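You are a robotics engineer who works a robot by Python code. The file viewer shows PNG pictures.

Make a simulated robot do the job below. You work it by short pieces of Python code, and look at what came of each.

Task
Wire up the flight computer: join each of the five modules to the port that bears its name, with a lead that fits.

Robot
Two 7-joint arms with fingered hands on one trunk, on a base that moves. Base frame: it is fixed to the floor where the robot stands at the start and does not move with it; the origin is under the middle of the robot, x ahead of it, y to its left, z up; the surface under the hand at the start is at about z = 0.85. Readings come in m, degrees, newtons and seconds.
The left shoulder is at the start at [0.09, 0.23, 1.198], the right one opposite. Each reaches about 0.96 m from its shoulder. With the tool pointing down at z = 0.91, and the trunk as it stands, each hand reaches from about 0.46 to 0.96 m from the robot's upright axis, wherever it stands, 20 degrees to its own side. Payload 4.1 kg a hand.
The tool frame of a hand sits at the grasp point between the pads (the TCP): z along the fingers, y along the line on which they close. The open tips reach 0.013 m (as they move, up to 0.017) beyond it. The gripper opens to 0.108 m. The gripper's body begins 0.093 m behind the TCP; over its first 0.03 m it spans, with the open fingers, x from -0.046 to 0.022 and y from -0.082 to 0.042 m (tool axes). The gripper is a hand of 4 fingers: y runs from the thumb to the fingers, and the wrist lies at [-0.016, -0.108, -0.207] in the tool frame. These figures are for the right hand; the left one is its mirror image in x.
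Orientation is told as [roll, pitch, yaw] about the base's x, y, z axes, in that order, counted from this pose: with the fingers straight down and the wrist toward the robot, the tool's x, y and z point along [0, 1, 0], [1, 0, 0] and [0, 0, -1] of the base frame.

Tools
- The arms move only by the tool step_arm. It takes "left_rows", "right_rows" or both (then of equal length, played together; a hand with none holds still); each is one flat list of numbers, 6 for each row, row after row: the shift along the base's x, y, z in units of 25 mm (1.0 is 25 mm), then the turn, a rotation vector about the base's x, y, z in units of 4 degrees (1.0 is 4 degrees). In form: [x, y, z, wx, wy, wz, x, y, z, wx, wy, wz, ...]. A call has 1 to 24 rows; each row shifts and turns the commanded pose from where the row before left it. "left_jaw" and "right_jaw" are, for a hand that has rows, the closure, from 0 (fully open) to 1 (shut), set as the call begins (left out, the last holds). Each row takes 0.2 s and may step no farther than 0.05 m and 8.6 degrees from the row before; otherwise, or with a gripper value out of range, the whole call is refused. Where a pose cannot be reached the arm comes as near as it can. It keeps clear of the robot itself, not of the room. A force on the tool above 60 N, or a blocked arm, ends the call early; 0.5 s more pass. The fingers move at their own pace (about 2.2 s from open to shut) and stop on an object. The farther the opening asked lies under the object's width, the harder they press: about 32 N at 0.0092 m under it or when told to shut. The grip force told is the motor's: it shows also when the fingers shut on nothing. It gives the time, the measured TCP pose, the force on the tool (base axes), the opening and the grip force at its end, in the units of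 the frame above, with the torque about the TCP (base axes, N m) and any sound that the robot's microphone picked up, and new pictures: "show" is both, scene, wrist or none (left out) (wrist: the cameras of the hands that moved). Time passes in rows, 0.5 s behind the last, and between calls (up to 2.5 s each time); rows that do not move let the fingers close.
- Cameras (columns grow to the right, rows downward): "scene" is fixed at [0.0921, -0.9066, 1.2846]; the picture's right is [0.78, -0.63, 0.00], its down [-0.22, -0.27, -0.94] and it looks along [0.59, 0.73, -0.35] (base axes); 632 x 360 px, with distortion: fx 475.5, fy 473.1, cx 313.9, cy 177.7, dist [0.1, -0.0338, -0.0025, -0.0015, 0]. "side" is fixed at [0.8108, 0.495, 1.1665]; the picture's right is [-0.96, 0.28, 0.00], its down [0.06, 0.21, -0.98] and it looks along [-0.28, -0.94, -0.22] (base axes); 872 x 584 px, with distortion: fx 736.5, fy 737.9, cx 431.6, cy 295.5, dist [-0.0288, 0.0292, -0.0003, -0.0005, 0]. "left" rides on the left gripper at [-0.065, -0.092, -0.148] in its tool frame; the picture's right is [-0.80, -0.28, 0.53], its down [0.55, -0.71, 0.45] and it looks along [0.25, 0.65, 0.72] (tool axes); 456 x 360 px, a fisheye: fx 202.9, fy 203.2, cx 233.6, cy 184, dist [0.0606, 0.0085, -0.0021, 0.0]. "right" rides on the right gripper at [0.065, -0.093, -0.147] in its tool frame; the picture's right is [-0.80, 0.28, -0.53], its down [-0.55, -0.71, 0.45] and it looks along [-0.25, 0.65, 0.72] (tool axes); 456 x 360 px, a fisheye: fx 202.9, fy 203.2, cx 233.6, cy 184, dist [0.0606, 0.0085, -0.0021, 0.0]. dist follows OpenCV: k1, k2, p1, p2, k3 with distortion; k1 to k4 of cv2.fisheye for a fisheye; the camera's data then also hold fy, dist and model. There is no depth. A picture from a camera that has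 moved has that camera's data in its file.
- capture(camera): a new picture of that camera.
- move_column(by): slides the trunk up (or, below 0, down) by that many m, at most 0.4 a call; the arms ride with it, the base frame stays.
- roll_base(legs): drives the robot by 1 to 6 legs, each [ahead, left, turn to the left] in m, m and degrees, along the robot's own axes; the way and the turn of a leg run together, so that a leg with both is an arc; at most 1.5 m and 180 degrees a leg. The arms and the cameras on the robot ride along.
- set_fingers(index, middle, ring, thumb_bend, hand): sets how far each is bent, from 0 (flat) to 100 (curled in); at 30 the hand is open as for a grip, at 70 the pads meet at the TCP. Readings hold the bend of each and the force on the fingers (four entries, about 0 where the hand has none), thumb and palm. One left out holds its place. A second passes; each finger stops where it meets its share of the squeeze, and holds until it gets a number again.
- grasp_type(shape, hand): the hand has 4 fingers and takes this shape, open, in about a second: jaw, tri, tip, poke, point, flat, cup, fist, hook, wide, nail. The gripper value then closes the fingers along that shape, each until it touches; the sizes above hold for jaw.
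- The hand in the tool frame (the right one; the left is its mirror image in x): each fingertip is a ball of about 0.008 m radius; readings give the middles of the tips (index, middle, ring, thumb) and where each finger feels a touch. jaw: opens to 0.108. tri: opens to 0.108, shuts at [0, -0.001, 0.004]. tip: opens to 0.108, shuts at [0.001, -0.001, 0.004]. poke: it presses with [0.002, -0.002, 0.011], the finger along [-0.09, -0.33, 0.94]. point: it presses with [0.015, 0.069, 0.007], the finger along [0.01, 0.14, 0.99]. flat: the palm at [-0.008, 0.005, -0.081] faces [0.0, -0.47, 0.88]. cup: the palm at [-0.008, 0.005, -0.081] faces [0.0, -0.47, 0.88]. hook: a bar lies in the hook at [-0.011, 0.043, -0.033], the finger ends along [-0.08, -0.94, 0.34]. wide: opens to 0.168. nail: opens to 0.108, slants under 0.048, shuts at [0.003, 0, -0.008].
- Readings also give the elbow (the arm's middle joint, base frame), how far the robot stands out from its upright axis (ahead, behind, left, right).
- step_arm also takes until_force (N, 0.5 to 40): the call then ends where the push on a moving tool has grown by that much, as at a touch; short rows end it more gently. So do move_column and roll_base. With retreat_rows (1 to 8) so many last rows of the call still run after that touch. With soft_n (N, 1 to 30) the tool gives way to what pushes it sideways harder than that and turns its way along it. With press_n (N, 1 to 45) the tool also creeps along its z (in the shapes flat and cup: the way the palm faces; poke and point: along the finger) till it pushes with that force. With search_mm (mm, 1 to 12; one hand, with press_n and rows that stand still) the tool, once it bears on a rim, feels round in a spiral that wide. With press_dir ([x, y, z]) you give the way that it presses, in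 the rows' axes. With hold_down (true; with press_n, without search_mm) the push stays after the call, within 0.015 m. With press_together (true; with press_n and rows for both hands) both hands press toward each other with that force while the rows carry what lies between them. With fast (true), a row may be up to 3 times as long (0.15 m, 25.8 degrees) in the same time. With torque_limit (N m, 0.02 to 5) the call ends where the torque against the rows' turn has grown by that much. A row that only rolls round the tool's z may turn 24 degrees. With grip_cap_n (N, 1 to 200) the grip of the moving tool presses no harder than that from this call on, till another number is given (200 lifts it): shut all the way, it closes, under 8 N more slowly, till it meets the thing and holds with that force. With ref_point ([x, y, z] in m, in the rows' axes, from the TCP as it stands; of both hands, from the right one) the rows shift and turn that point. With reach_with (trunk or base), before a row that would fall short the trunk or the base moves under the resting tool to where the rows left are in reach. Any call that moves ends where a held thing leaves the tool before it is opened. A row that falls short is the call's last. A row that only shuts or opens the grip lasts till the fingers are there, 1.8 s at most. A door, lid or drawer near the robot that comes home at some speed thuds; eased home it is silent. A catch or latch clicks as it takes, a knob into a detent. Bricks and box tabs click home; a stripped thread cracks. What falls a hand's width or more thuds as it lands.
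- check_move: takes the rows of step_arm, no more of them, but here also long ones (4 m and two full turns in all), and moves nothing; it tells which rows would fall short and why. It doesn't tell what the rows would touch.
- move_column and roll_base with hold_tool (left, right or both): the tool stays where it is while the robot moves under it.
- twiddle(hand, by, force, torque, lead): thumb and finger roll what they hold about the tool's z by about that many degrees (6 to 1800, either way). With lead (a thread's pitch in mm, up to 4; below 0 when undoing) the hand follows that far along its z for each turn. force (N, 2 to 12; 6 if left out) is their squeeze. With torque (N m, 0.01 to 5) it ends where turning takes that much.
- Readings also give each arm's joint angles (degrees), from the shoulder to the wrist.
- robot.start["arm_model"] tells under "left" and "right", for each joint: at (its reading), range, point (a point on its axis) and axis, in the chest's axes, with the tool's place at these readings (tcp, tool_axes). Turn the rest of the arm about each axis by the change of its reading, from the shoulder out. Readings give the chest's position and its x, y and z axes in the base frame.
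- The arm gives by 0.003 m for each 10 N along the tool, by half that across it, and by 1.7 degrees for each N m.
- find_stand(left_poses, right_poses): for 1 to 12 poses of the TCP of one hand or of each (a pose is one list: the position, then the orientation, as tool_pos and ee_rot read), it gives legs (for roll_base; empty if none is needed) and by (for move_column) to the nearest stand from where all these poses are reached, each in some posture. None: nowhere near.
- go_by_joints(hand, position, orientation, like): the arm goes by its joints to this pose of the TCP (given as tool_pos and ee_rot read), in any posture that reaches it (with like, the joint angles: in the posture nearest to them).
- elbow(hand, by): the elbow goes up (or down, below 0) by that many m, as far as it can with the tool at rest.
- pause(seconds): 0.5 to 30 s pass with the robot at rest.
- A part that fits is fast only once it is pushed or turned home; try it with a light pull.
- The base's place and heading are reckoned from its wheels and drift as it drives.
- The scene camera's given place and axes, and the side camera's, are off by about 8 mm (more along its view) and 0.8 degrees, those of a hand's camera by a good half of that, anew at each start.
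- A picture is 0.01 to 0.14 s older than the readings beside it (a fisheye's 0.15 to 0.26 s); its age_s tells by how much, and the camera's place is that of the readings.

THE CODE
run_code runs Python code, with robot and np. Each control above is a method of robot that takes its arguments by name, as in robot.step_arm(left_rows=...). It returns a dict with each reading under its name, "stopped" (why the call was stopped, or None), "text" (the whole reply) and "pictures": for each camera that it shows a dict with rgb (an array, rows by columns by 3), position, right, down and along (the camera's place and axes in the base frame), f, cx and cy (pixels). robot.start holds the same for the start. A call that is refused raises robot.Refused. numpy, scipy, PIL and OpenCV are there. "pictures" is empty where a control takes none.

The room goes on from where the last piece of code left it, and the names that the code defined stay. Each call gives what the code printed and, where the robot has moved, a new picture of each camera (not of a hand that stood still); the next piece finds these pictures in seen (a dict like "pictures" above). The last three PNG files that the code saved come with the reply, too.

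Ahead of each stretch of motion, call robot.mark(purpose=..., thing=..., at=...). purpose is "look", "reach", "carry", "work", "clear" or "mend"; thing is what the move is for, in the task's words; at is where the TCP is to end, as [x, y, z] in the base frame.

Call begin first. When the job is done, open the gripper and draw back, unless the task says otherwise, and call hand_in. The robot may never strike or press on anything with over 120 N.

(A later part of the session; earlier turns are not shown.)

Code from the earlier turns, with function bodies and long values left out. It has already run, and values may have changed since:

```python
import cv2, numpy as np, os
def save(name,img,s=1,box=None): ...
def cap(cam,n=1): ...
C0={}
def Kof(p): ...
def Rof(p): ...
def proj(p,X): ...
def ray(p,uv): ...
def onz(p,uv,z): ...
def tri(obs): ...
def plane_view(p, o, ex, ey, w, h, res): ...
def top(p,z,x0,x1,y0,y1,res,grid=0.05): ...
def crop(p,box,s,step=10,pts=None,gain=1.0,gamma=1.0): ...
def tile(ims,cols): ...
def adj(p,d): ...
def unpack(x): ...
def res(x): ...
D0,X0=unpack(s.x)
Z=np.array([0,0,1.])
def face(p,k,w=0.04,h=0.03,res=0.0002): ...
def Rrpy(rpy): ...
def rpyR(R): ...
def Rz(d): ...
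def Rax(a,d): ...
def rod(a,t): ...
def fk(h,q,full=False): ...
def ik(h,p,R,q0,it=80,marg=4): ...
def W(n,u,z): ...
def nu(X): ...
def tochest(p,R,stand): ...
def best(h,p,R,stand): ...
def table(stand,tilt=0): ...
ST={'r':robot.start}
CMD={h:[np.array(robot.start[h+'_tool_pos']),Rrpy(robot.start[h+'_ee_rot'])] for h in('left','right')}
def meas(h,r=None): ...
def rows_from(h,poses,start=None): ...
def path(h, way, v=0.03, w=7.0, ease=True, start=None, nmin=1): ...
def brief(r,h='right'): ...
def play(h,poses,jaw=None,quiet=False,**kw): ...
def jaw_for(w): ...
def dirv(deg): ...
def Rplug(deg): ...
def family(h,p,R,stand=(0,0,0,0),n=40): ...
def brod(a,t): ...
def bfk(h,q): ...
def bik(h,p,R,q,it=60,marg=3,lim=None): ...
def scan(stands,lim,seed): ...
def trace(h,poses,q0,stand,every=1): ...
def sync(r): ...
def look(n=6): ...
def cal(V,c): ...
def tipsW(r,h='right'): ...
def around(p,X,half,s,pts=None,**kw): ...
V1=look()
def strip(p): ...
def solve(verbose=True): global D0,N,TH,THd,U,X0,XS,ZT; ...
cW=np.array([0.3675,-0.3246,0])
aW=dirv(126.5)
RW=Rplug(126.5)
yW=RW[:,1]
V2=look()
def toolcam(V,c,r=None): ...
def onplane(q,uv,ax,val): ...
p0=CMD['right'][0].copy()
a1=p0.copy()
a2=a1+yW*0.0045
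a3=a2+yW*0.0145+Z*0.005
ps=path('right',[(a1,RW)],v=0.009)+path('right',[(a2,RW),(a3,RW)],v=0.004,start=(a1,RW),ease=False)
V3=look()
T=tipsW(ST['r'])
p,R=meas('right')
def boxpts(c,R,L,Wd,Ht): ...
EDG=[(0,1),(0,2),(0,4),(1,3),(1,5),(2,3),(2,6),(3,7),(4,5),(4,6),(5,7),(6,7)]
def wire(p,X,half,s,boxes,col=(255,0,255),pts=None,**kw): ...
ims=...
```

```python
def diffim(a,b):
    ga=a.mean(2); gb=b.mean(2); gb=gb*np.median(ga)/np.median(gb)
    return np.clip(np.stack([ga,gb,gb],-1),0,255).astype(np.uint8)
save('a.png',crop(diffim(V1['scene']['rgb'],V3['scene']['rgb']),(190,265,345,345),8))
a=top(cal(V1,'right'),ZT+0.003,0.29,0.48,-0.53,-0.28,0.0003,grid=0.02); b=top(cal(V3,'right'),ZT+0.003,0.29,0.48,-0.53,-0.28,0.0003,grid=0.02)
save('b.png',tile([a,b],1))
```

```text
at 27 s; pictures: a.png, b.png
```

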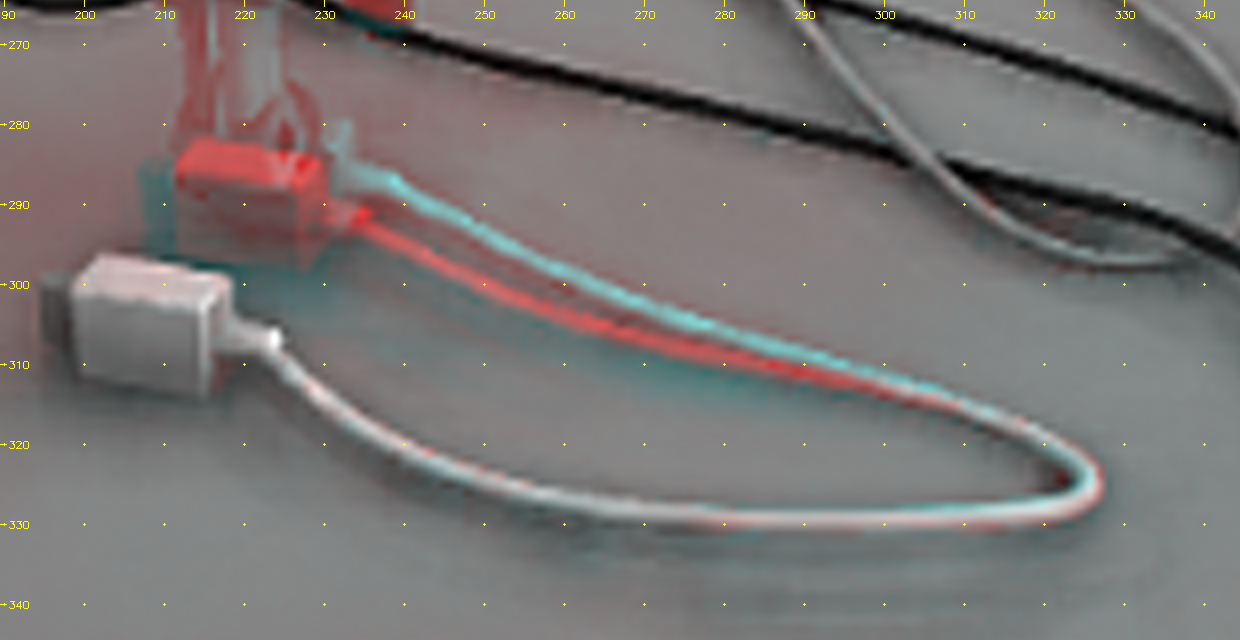

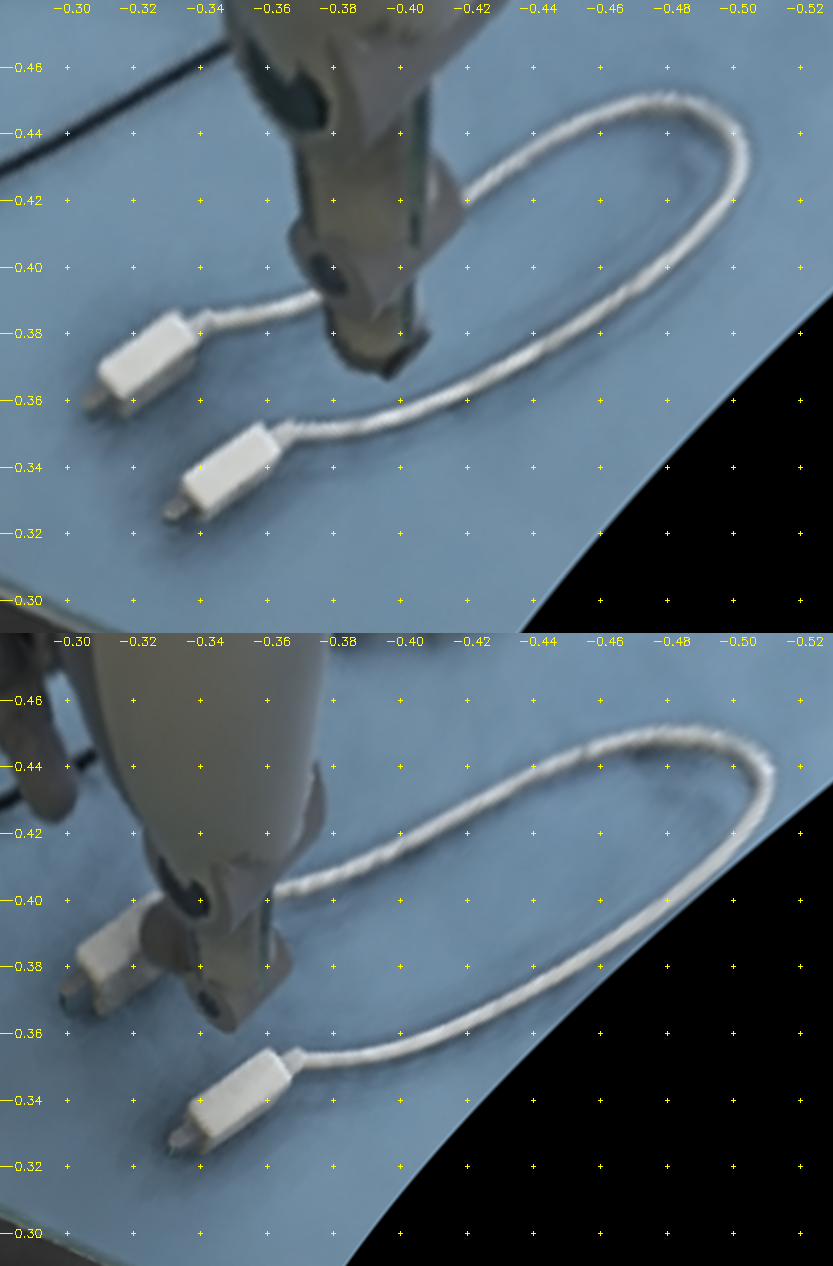

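```python
def off(): return meas('right')[0]-CMD['right'][0]
o=off(); print(o)
p0=CMD['right'][0].copy()
t=cW-aW*0.0065+yW*0.0012-o; t[2]=0.877
robot.mark(purpose='work',thing='white lead for CAMERA: roll its plug flat',at=[float(t[0]),float(t[1]),0.872])
ps=path('right',[(p0+Z*0.005-yW*0.002,RW),(t,RW)],v=0.008,nmin=6)
r=play('right',ps,jaw=jaw_for(0.019))
V4=look(); T=tipsW(ST['r']); p,R=meas('right')
c=cW+yW*0.012-aW*0.0005+Z*(ZT+0.010); b=boxpts(c,Rz(126.5),0.026,0.011,0.020)
save('a.png',tile([wire(cal(V4,k),c,h_,sc,[b],pts=T[[0,3]],gamma=0.8) for k,h_,sc in(('right',36,9),('scene',27,12),('side',27,12))],2))
print('tips rel. to plug',(T[[0,3]]-c)@np.array([aW,yW,Z]).T)
```

```text
[-0.0013 -0.0002 -0.0003]
t 28.6 stopped None | pos [0.3735, -0.3279, 0.8751] nu [0.477  0.1396 0.8751] rot [0.2, 0.2, 36.7] | err mm [-0.1  1.  -1.9]
   F [0.5, 0.2, 0.0] T [-0.04, 0.02, 0.0] w 0.0179 grip 0.0 ff [0.0, 0.1, 0.1, 0.0, 0.0, 0.1] tips [[0.0028, 0.017, -0.0072], [-0.0095, -0.0041, -0.052], [-0.0265, -0.0083, -0.0599], [0.0009, -0.0164, -0.0083]] q [32.0, 93.0, -71.1, 126.8, -135.7, 20.5, -147.9]
   extra {"right joints allow a turn about the tool's z of": [360.0, 0.0]}
tips rel. to plug [[-0.0029  0.0079  0.0216]
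 [-0.0049 -0.0255  0.0228]]
at 29 s; pictures: scene, right, side, a.png
```

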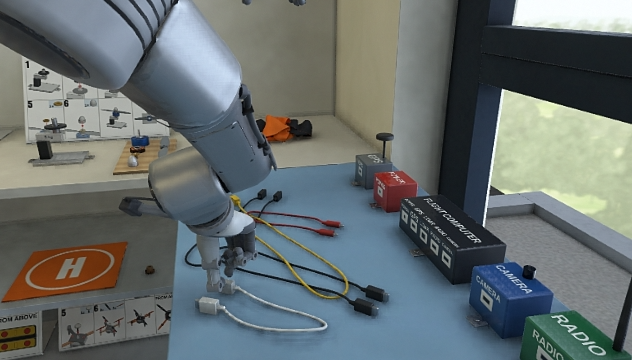

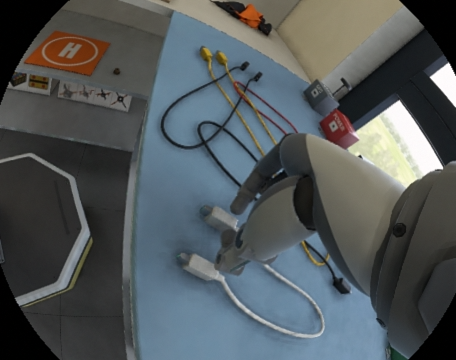

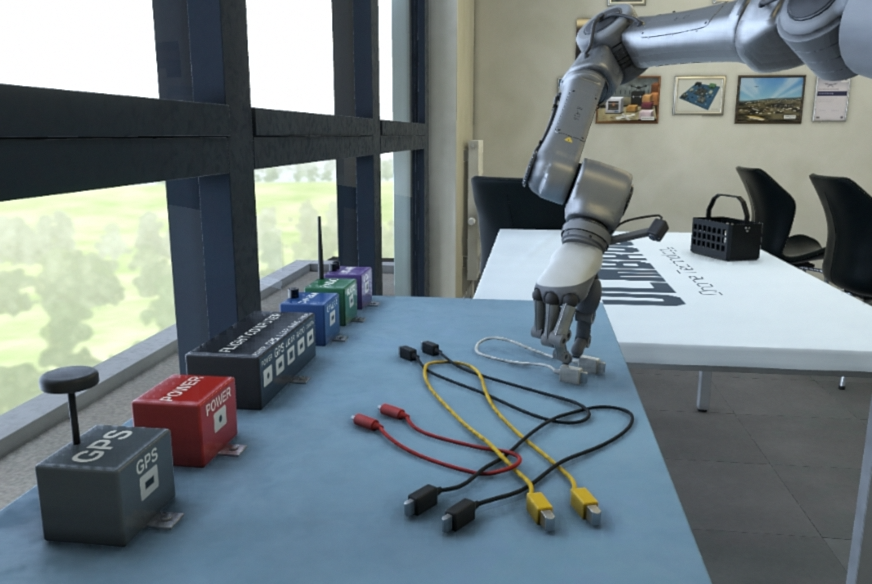

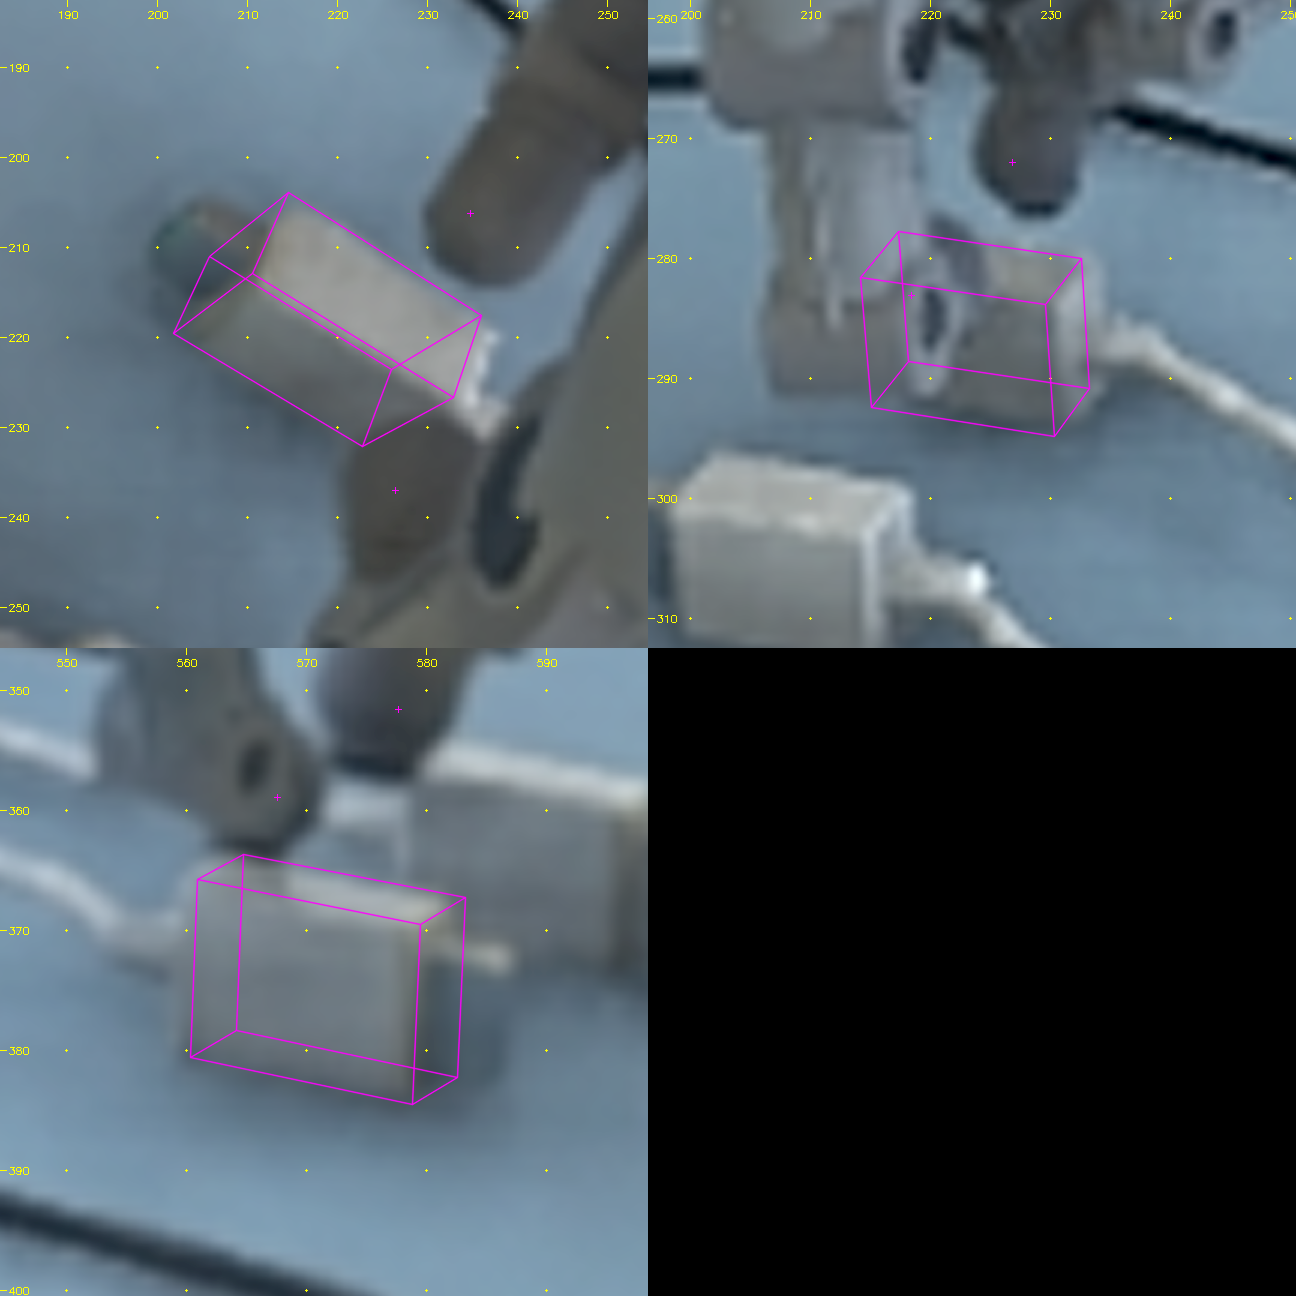

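```python
p0=CMD['right'][0].copy()
a1=p0-yW*0.0013-aW*0.0015-Z*0.002; a2=a1-Z*0.007
ps=[(a1,RW)]+path('right',[(a2,RW)],v=0.0012,start=(a1,RW),ease=False)
r=play('right',ps,until_force=1.5); print(r['text'][:400])
V5=look(); T=tipsW(ST['r']); p,R=meas('right')
c=cW+yW*0.012-aW*0.0015+Z*(ZT+0.010); b=boxpts(c,Rz(126.5),0.026,0.011,0.020)
save('a.png',tile([wire(cal(V5,k),c,h_,sc,[b],pts=T[[0,3]],gamma=0.8) for k,h_,sc in(('right',30,8),('scene',20,12),('side',20,12))],3))
print('tips rel. to plug',(T[[0,3]]-c)@np.array([aW,yW,Z]).T)
```

```text
t 30.1 stopped stopped in row 5 (right hand): the force on the tool changed by as much as was asked; the commanded pose now lies on the row's line, as far along as the tool got | pos [0.3728, -0.3302, 0.8736] nu [0.4774 0.1419 0.8736] rot [0.2, 0.2, 36.7] | err mm [0. 0. 0.]
   F [-0.4, 0.2, 1.3] T [0.02, -0.01, 0.0] w 0.0188 grip 0.1 ff [0.3, 0.0, 0.0, 0.1, 0.0, 0.0] tips [[0.0024, 0.0174, -0.0078], [-0.0095, -0.0041, -0.052], [-0.0265, -0.0083, -0.0599], [0.0008, -0.0175, -0.0093]] q [31.5, 92.6, -71.0, 126.3, -136.3, 20.3, -147.8]
   extra {"right joints allow a turn about the tool's z of": [360.0, 0.0], 'stopped in row 5 (right hand)': "the force on the tool changed by as much as was asked; the commanded pose now lies on the row's line, as far along as the tool got"}
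clock: 30.1
left_tool_pos: [0.6733, -0.0421, 1.2852]
left_ee_rot: [0.1, 0.1, -0.1]
left_contact_force: [-0.3, -0.4, -0.6]
left_wrist_torque: [-0.04, -0.02, -0.02]
left_width: 0.1073
left_finger_force: 0.0
left_shape: jaw
left_bend: [30.0, 30.0, 30.0, 30.0]
left_finger forces: [0.0, 0.0, 0.0, 0.0, 0.0, 0.0]
left_fingertips: [[-0.0096, 0.0609, 0.0042], [0.0099, 0.0611, 0.004], [0.0278, 0.0617, 0.000
tips rel. to plug [[-0.0037  0.0063  0.0207]
 [-0.0054 -0.0285  0.0223]]
at 30 s; pictures: scene, right, side, a.png
```

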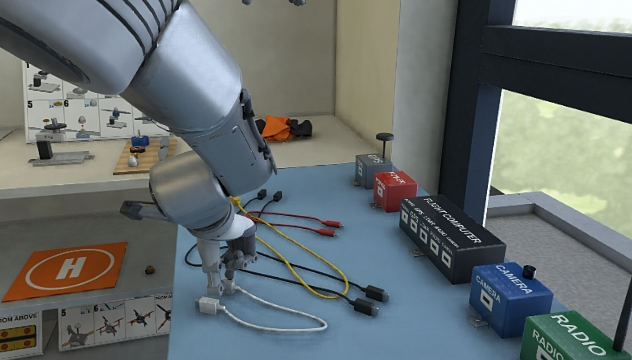

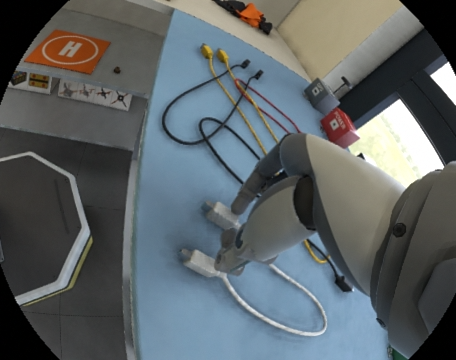

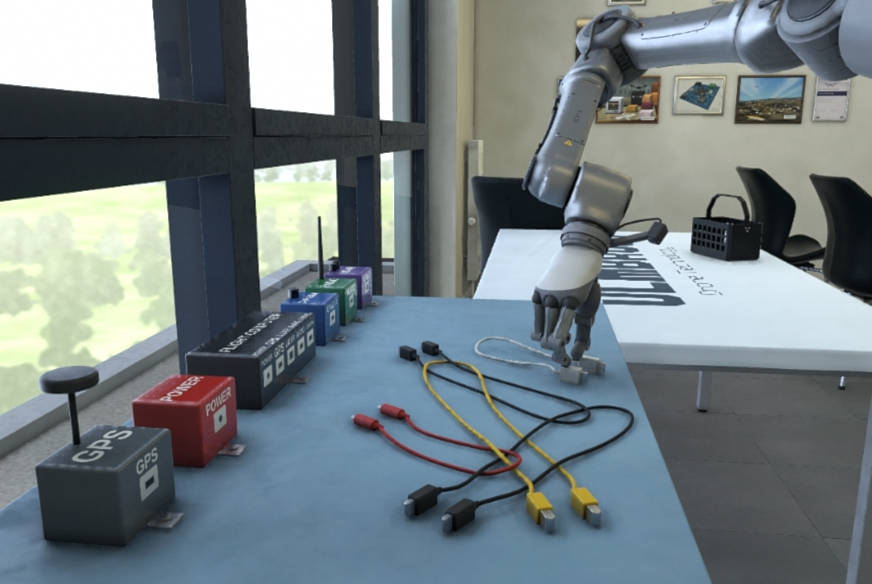

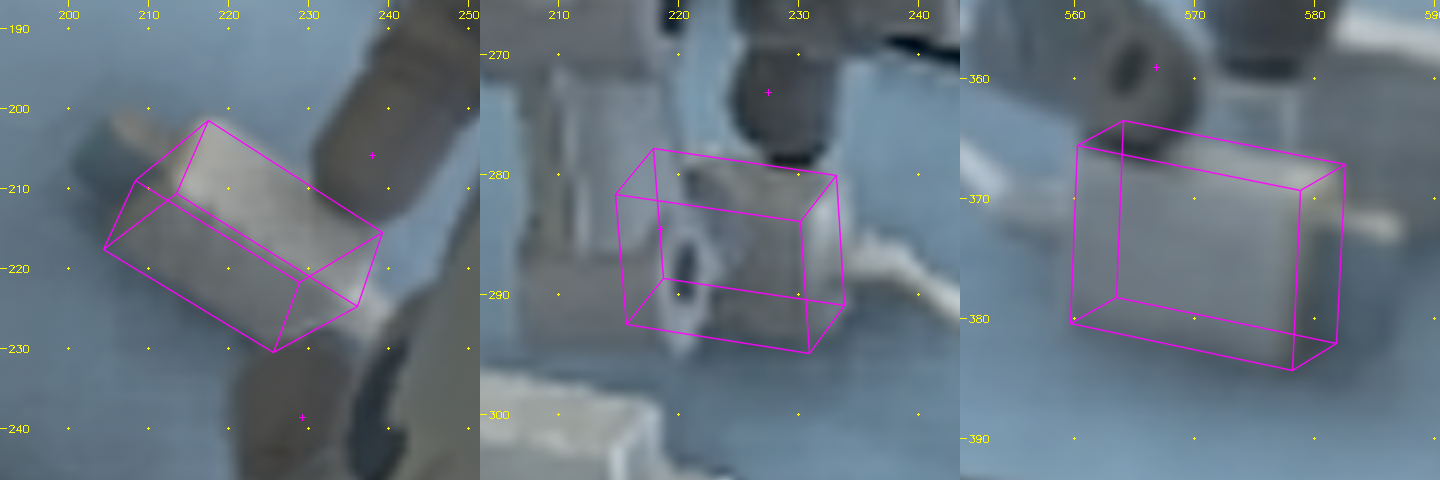

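```python
p0=CMD['right'][0].copy(); pTouch=p0.copy()
def arc(p0,yv,Ht,d,a0,a1,n):
    f=lambda a: np.array([Ht*np.sin(a)-d*np.cos(a),Ht*np.cos(a)+d*np.sin(a)])
    return [p0+yv*(f(a)-f(np.radians(a0)))[0]+Z*(f(a)-f(np.radians(a0)))[1] for a in np.radians(np.linspace(a0,a1,n+1)[1:])]
ps=[(q_,RW) for q_ in arc(p0,yW,0.020,0.003,0,50,8)]
r=play('right',ps,press_n=2.5)
print((np.array(r['right_tool_pos'])-pTouch)@np.array([aW,yW,Z]).T)
V6=look(); T=tipsW(ST['r']); p,R=meas('right')
save('a.png',tile([wire(cal(V6,k),c+yW*0.01,h_,sc,[b],pts=T[[0,3]],gamma=0.8) for k,h_,sc in(('right',36,9),('scene',27,12),('side',27,12))],2))
```

```text
t 32.1 stopped None | pos [0.3867, -0.3212, 0.8656] nu [0.4862 0.1279 0.8656] rot [-0.2, -0.4, 36.2] | err mm [0. 0. 0.]
   F [0.7, 0.4, 0.8] T [0.02, 0.0, -0.02] w 0.0191 grip 0.0 ff [0.0, 0.0, 0.0, 0.1, 0.1, 0.0] tips [[0.0024, 0.0174, -0.0078], [-0.0095, -0.0041, -0.052], [-0.0265, -0.0083, -0.0599], [0.0008, -0.0175, -0.0093]] q [31.1, 89.8, -69.4, 125.3, -138.0, 22.4, -146.2]
   extra {"right joints allow a turn about the tool's z of": [360.0, 0.0]}
[-0.001   0.0165 -0.008 ]
at 32 s; pictures: scene, right, side, a.png
```

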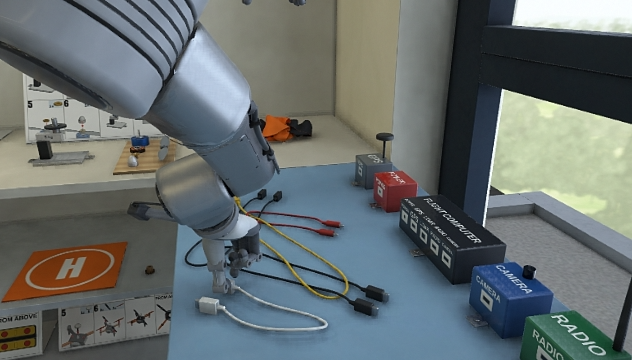

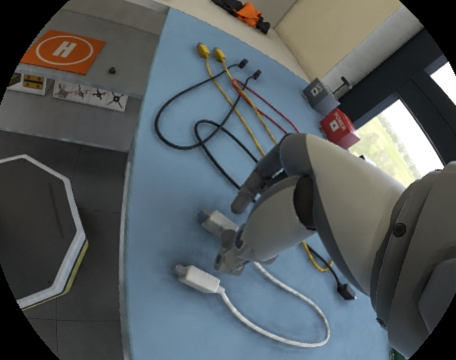

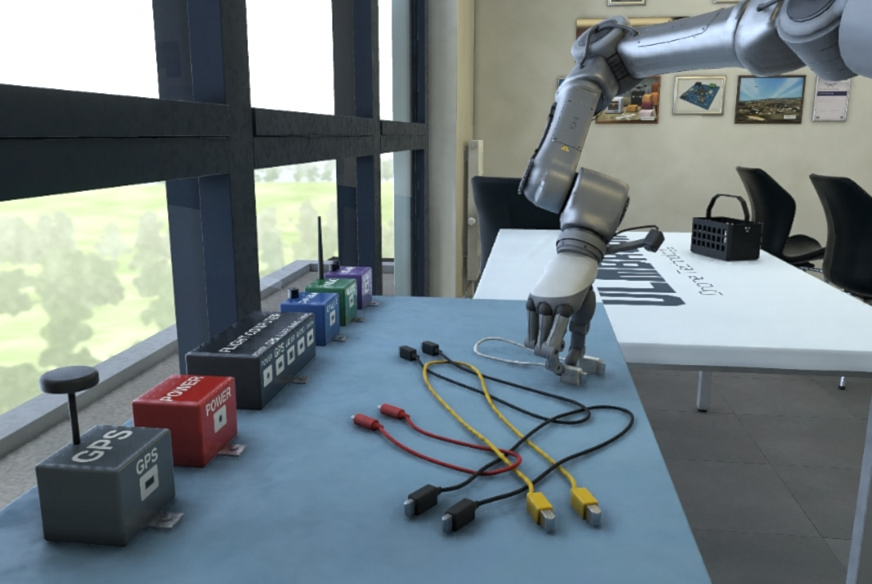

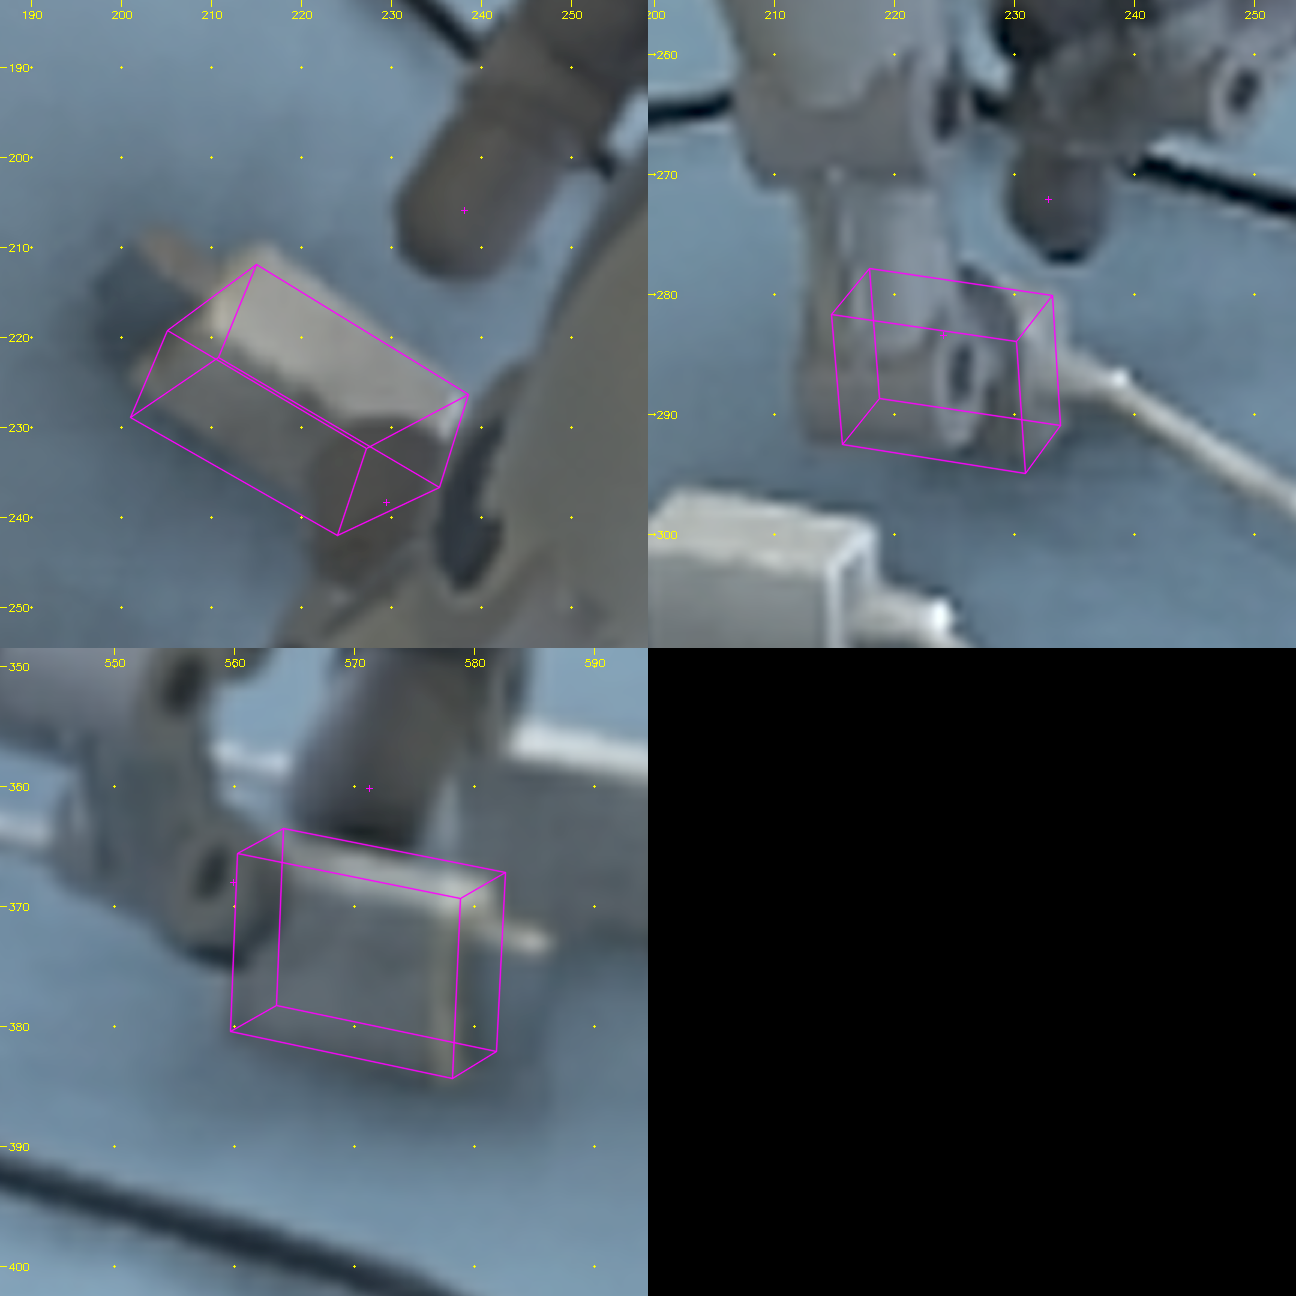

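```python
def score_white(im):
    f=im.astype(float); return f[...,0]-0.75*f[...,2]
ims=[]
for z in (0.003,0.008,0.013,0.018):
    ch=[]
    for p_ in (cal(V1,'right'),cal(V1,'scene'),adj(C0['right'],D0['right'])):
        a=score_white(top(p_,ZT+z,0.32,0.47,-0.53,-0.30,0.0004,grid=0)); a=a-cv2.medianBlur(a.astype(np.float32),5)*0-np.median(a)
        ch.append(np.clip(a/np.percentile(a,99)*255,0,255))
    im=np.stack(ch,-1).astype(np.uint8).copy(); cv2.putText(im,'z=%.0f'%(z*1000),(10,20),0,0.6,(255,255,255)); ims.append(im)
save('a.png',tile(ims,2))
save('b.png',crop(V1['side'],(460,325,620,395),8))
```

```text
at 32 s; pictures: a.png, b.png
```

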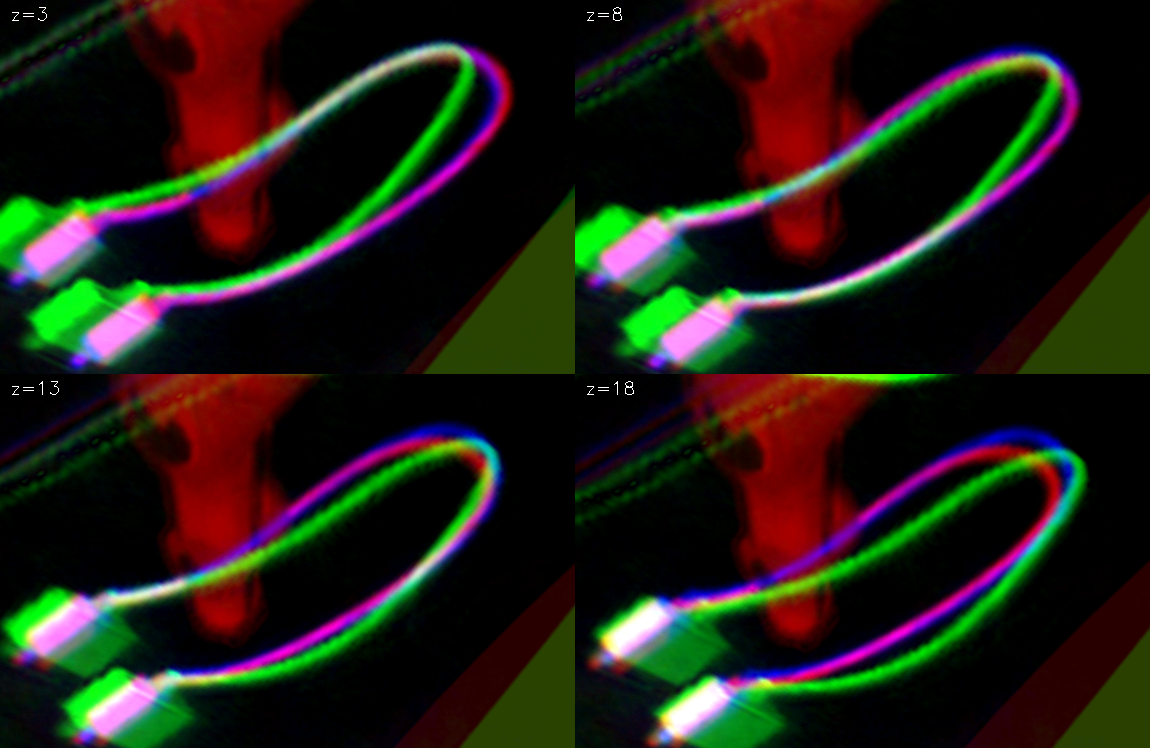

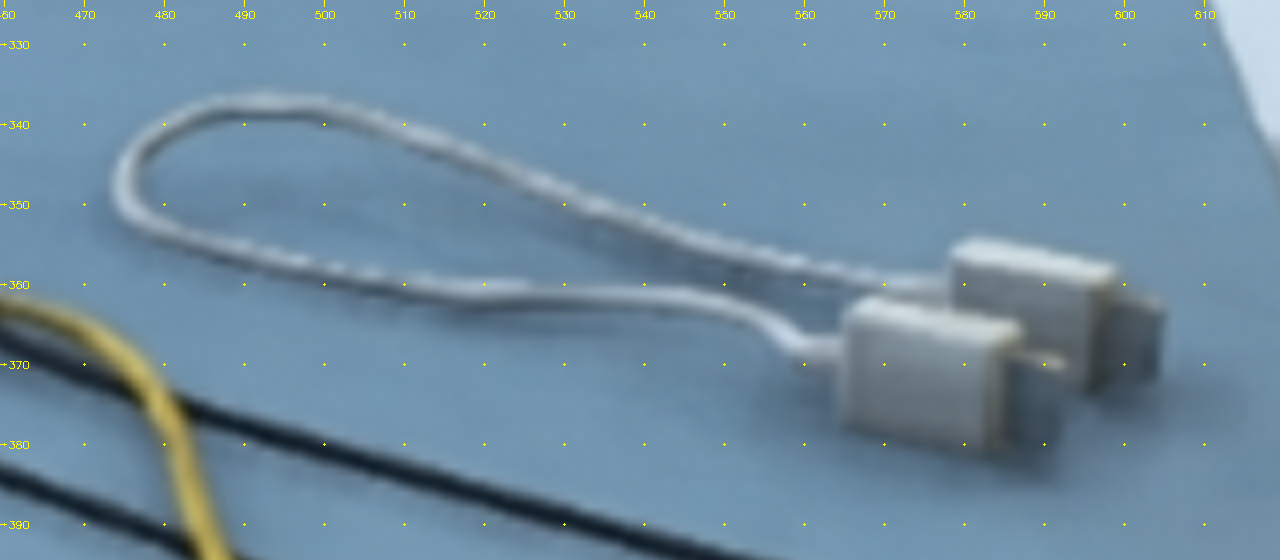

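```python
DIM=dict(W=(0.026,0.020,0.011,0.008,0.014,0.0045),A=(0.028,0.016,0.010,0.010,0.012,0.0045),B=(0.028,0.016,0.010,0.010,0.012,0.0045),Y=(0.028,0.016,0.014,0.011,0.0117,0.008),R=(0.028,0.012,0.012,0.009,0.0055,0.0055))
def plugboxes(k,c,R):
    L,Wd,Tk,nl,nw,nt=DIM[k]   # plug frame: x nose, y wide, z thin
    return [boxpts(c,R,L,Wd,Tk),boxpts(c+R[:,0]*(L/2+nl/2),R,nl,nw,nt)]
def tipped(k,c0,yaw,al,slide=0):
    L,Wd,Tk=DIM[k][:3]; a=dirv(yaw); y=np.cross(a,Z)
    Pv=np.array([c0[0],c0[1],ZT])+y*(Tk/2+slide); Rr=Rax(a,al)
    return Pv+Rr@(-y*Tk/2+Z*Wd/2), Rr@np.array([a,Z,np.cross(a,Z)]).T
ims=[]
for al,sl in((0,0.002),(8,0.0005),(16,-0.001)):
    c_,R_=tipped('W',c,126.5,al,sl)
    ims+=[wire(cal(V6,k),c_,h_,sc,plugboxes('W',c_,R_),gamma=0.8,step=0) for k,h_,sc in(('right',27,8),('scene',18,12),('side',18,12))]
save('a.png',tile(ims,3))
```

```text
at 32 s; pictures: a.png
```

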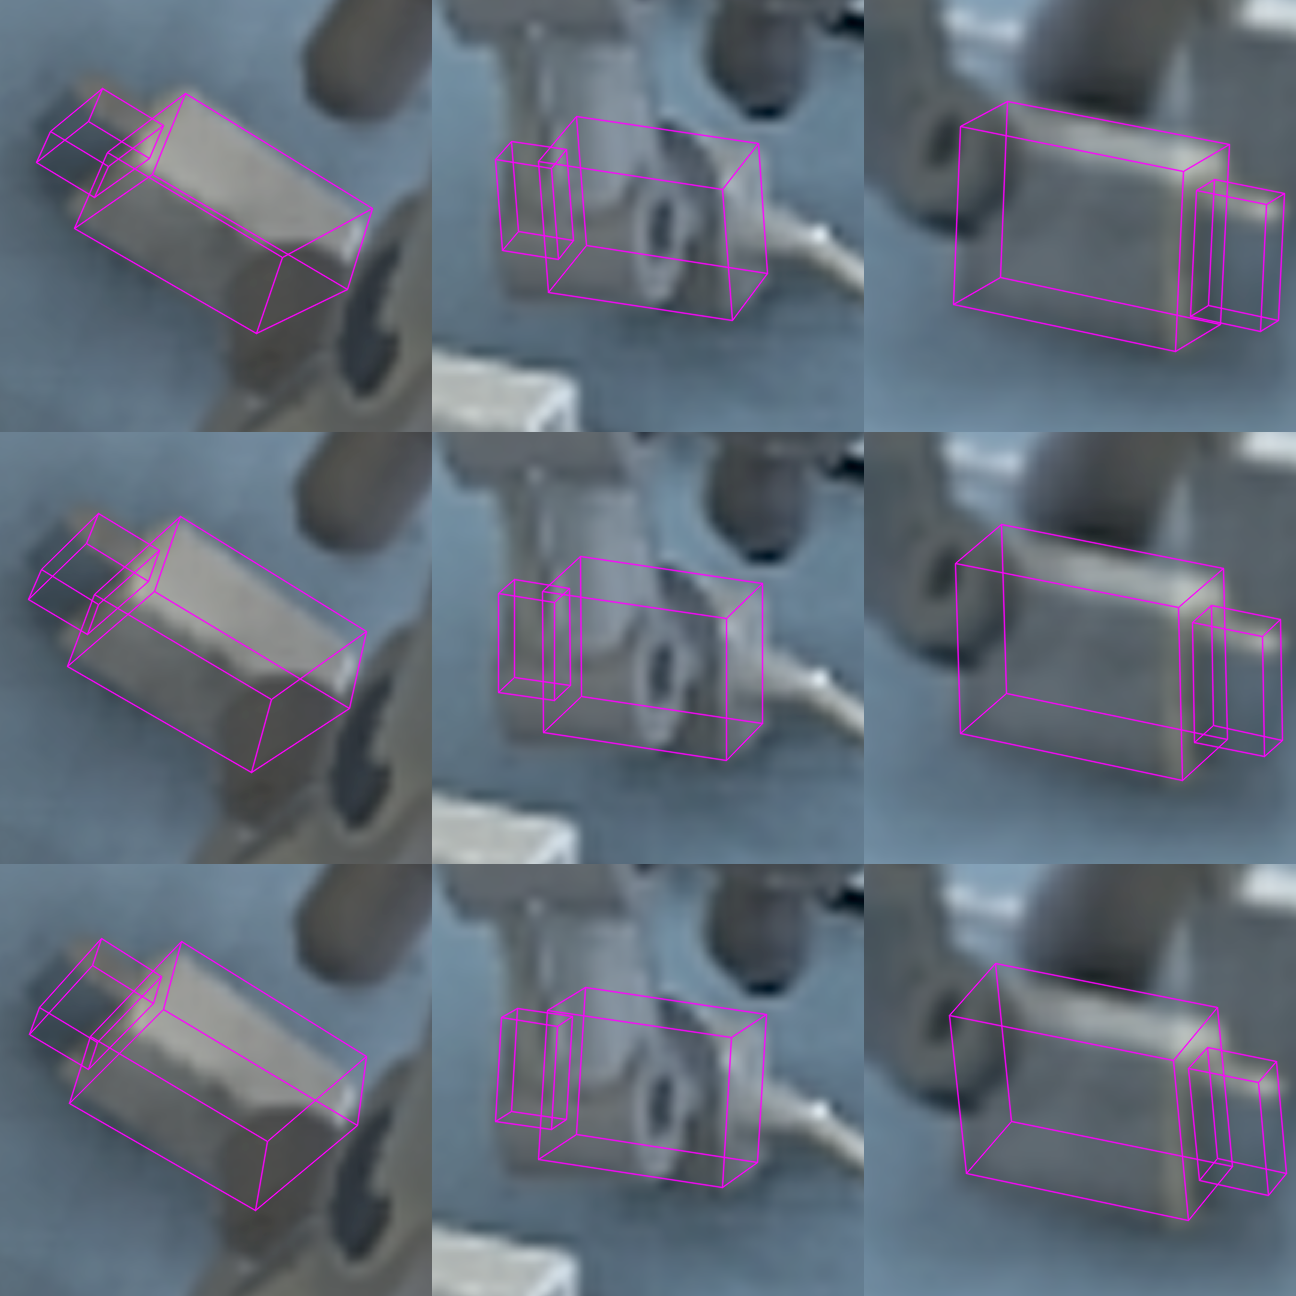

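```python
r0=robot.start; p,R=meas('left',r0); q=adj(C0['side'],D0['side'])
ims=[]
for i in(0,3):
    t=np.array(r0['left_fingertips'][i]); 
    o_=p+R@(t+[0,-0.025,-0.04])
    im=plane_view(q,o_,R[:,1],R[:,2],0.05,0.06,0.00008).copy()
    im=np.clip(255*(im/255.)**0.6,0,255).astype(np.uint8)
    for a in range(0,51,5):
        for b_ in range(0,61,5): cv2.circle(im,(int(a/0.08),int(b_/0.08)),1,(255,255,0),-1)
    cv2.circle(im,(int(25/0.08),int(40/0.08)),int(8/0.08),(255,0,255),1); cv2.drawMarker(im,(int(25/0.08),int(40/0.08)),(255,0,255))
    ims.append(im)
save('a.png',tile(ims,2))
```

```text
at 32 s; pictures: a.png
```

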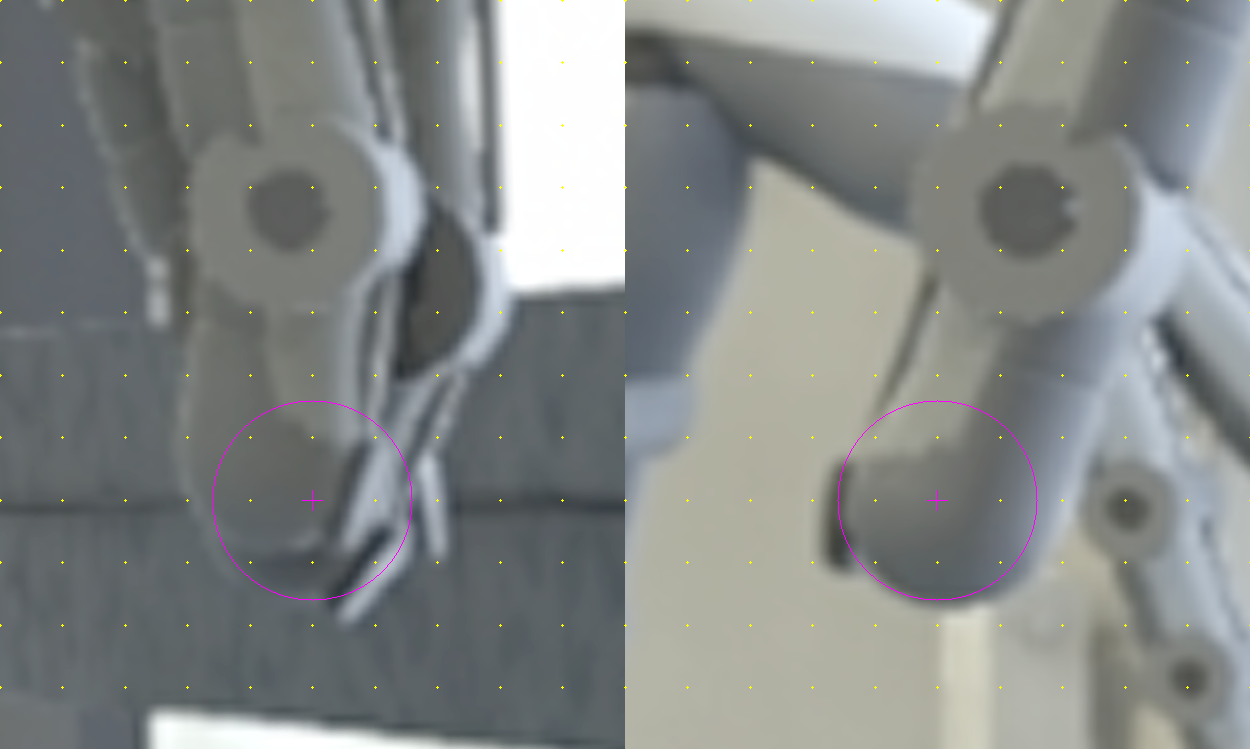

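```python
c=c+yW*0.002; yawW=124.0; aW=dirv(yawW); RW=Rplug(yawW); yW=RW[:,1]
t=c-aW*0.006+yW*(0.0055-0.001-0.017); t[2]=0.888
robot.mark(purpose='mend',thing='white lead for CAMERA: index pad onto its plug',at=[float(v) for v in t])
p0=CMD['right'][0].copy(); up=t.copy(); up[2]=0.893
r=play('right',path('right',[(p0+Z*0.013,CMD['right'][1]),(up,RW)],v=0.012),quiet=True)
r=robot.grasp_type(shape='tip',hand='right'); ST['r']=r
r=play('right',path('right',[(t,RW)],v=0.002,nmin=9),jaw=jaw_for(0.021))
V7=look(); T=tipsW(ST['r']); p,R=meas('right')
c_,R_=tipped('W',c,yawW,0)
save('a.png',tile([wire(cal(V7,k),c_+Z*0.01,h_,sc,plugboxes('W',c_,R_),pts=T[[0,3]],gamma=0.8) for k,h_,sc in(('right',36,9),('scene',27,12),('side',27,12))],2))
print('tips rel. to plug',(T[[0,3]]-c)@np.array([aW,yW,Z]).T)
```

```text
t 38.3 stopped None | pos [0.3722, -0.329, 0.8879] nu [0.4763 0.1411 0.8879] rot [-0.3, 0.1, 34.4] | err mm [-0.4  0.4 -0.1]
   F [-0.1, 0.4, 0.2] T [0.0, 0.01, 0.0] w 0.0219 grip 0.1 ff [0.0, 0.0, 0.0, 0.0, 0.0, 0.0] tips [[-0.0009, 0.0183, 0.0041], [-0.0098, -0.0044, -0.0506], [-0.0265, -0.0083, -0.0599], [-0.0017, -0.0197, 0.003]] q [30.4, 94.2, -67.7, 129.3, -137.9, 23.1, -143.3]
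   extra {"right joints allow a turn about the tool's z of": [350.0, 0.0]}
tips rel. to plug [[-0.0062  0.0057  0.0231]
 [-0.0072 -0.0323  0.0243]]
at 38 s; pictures: scene, right, side, a.png
```

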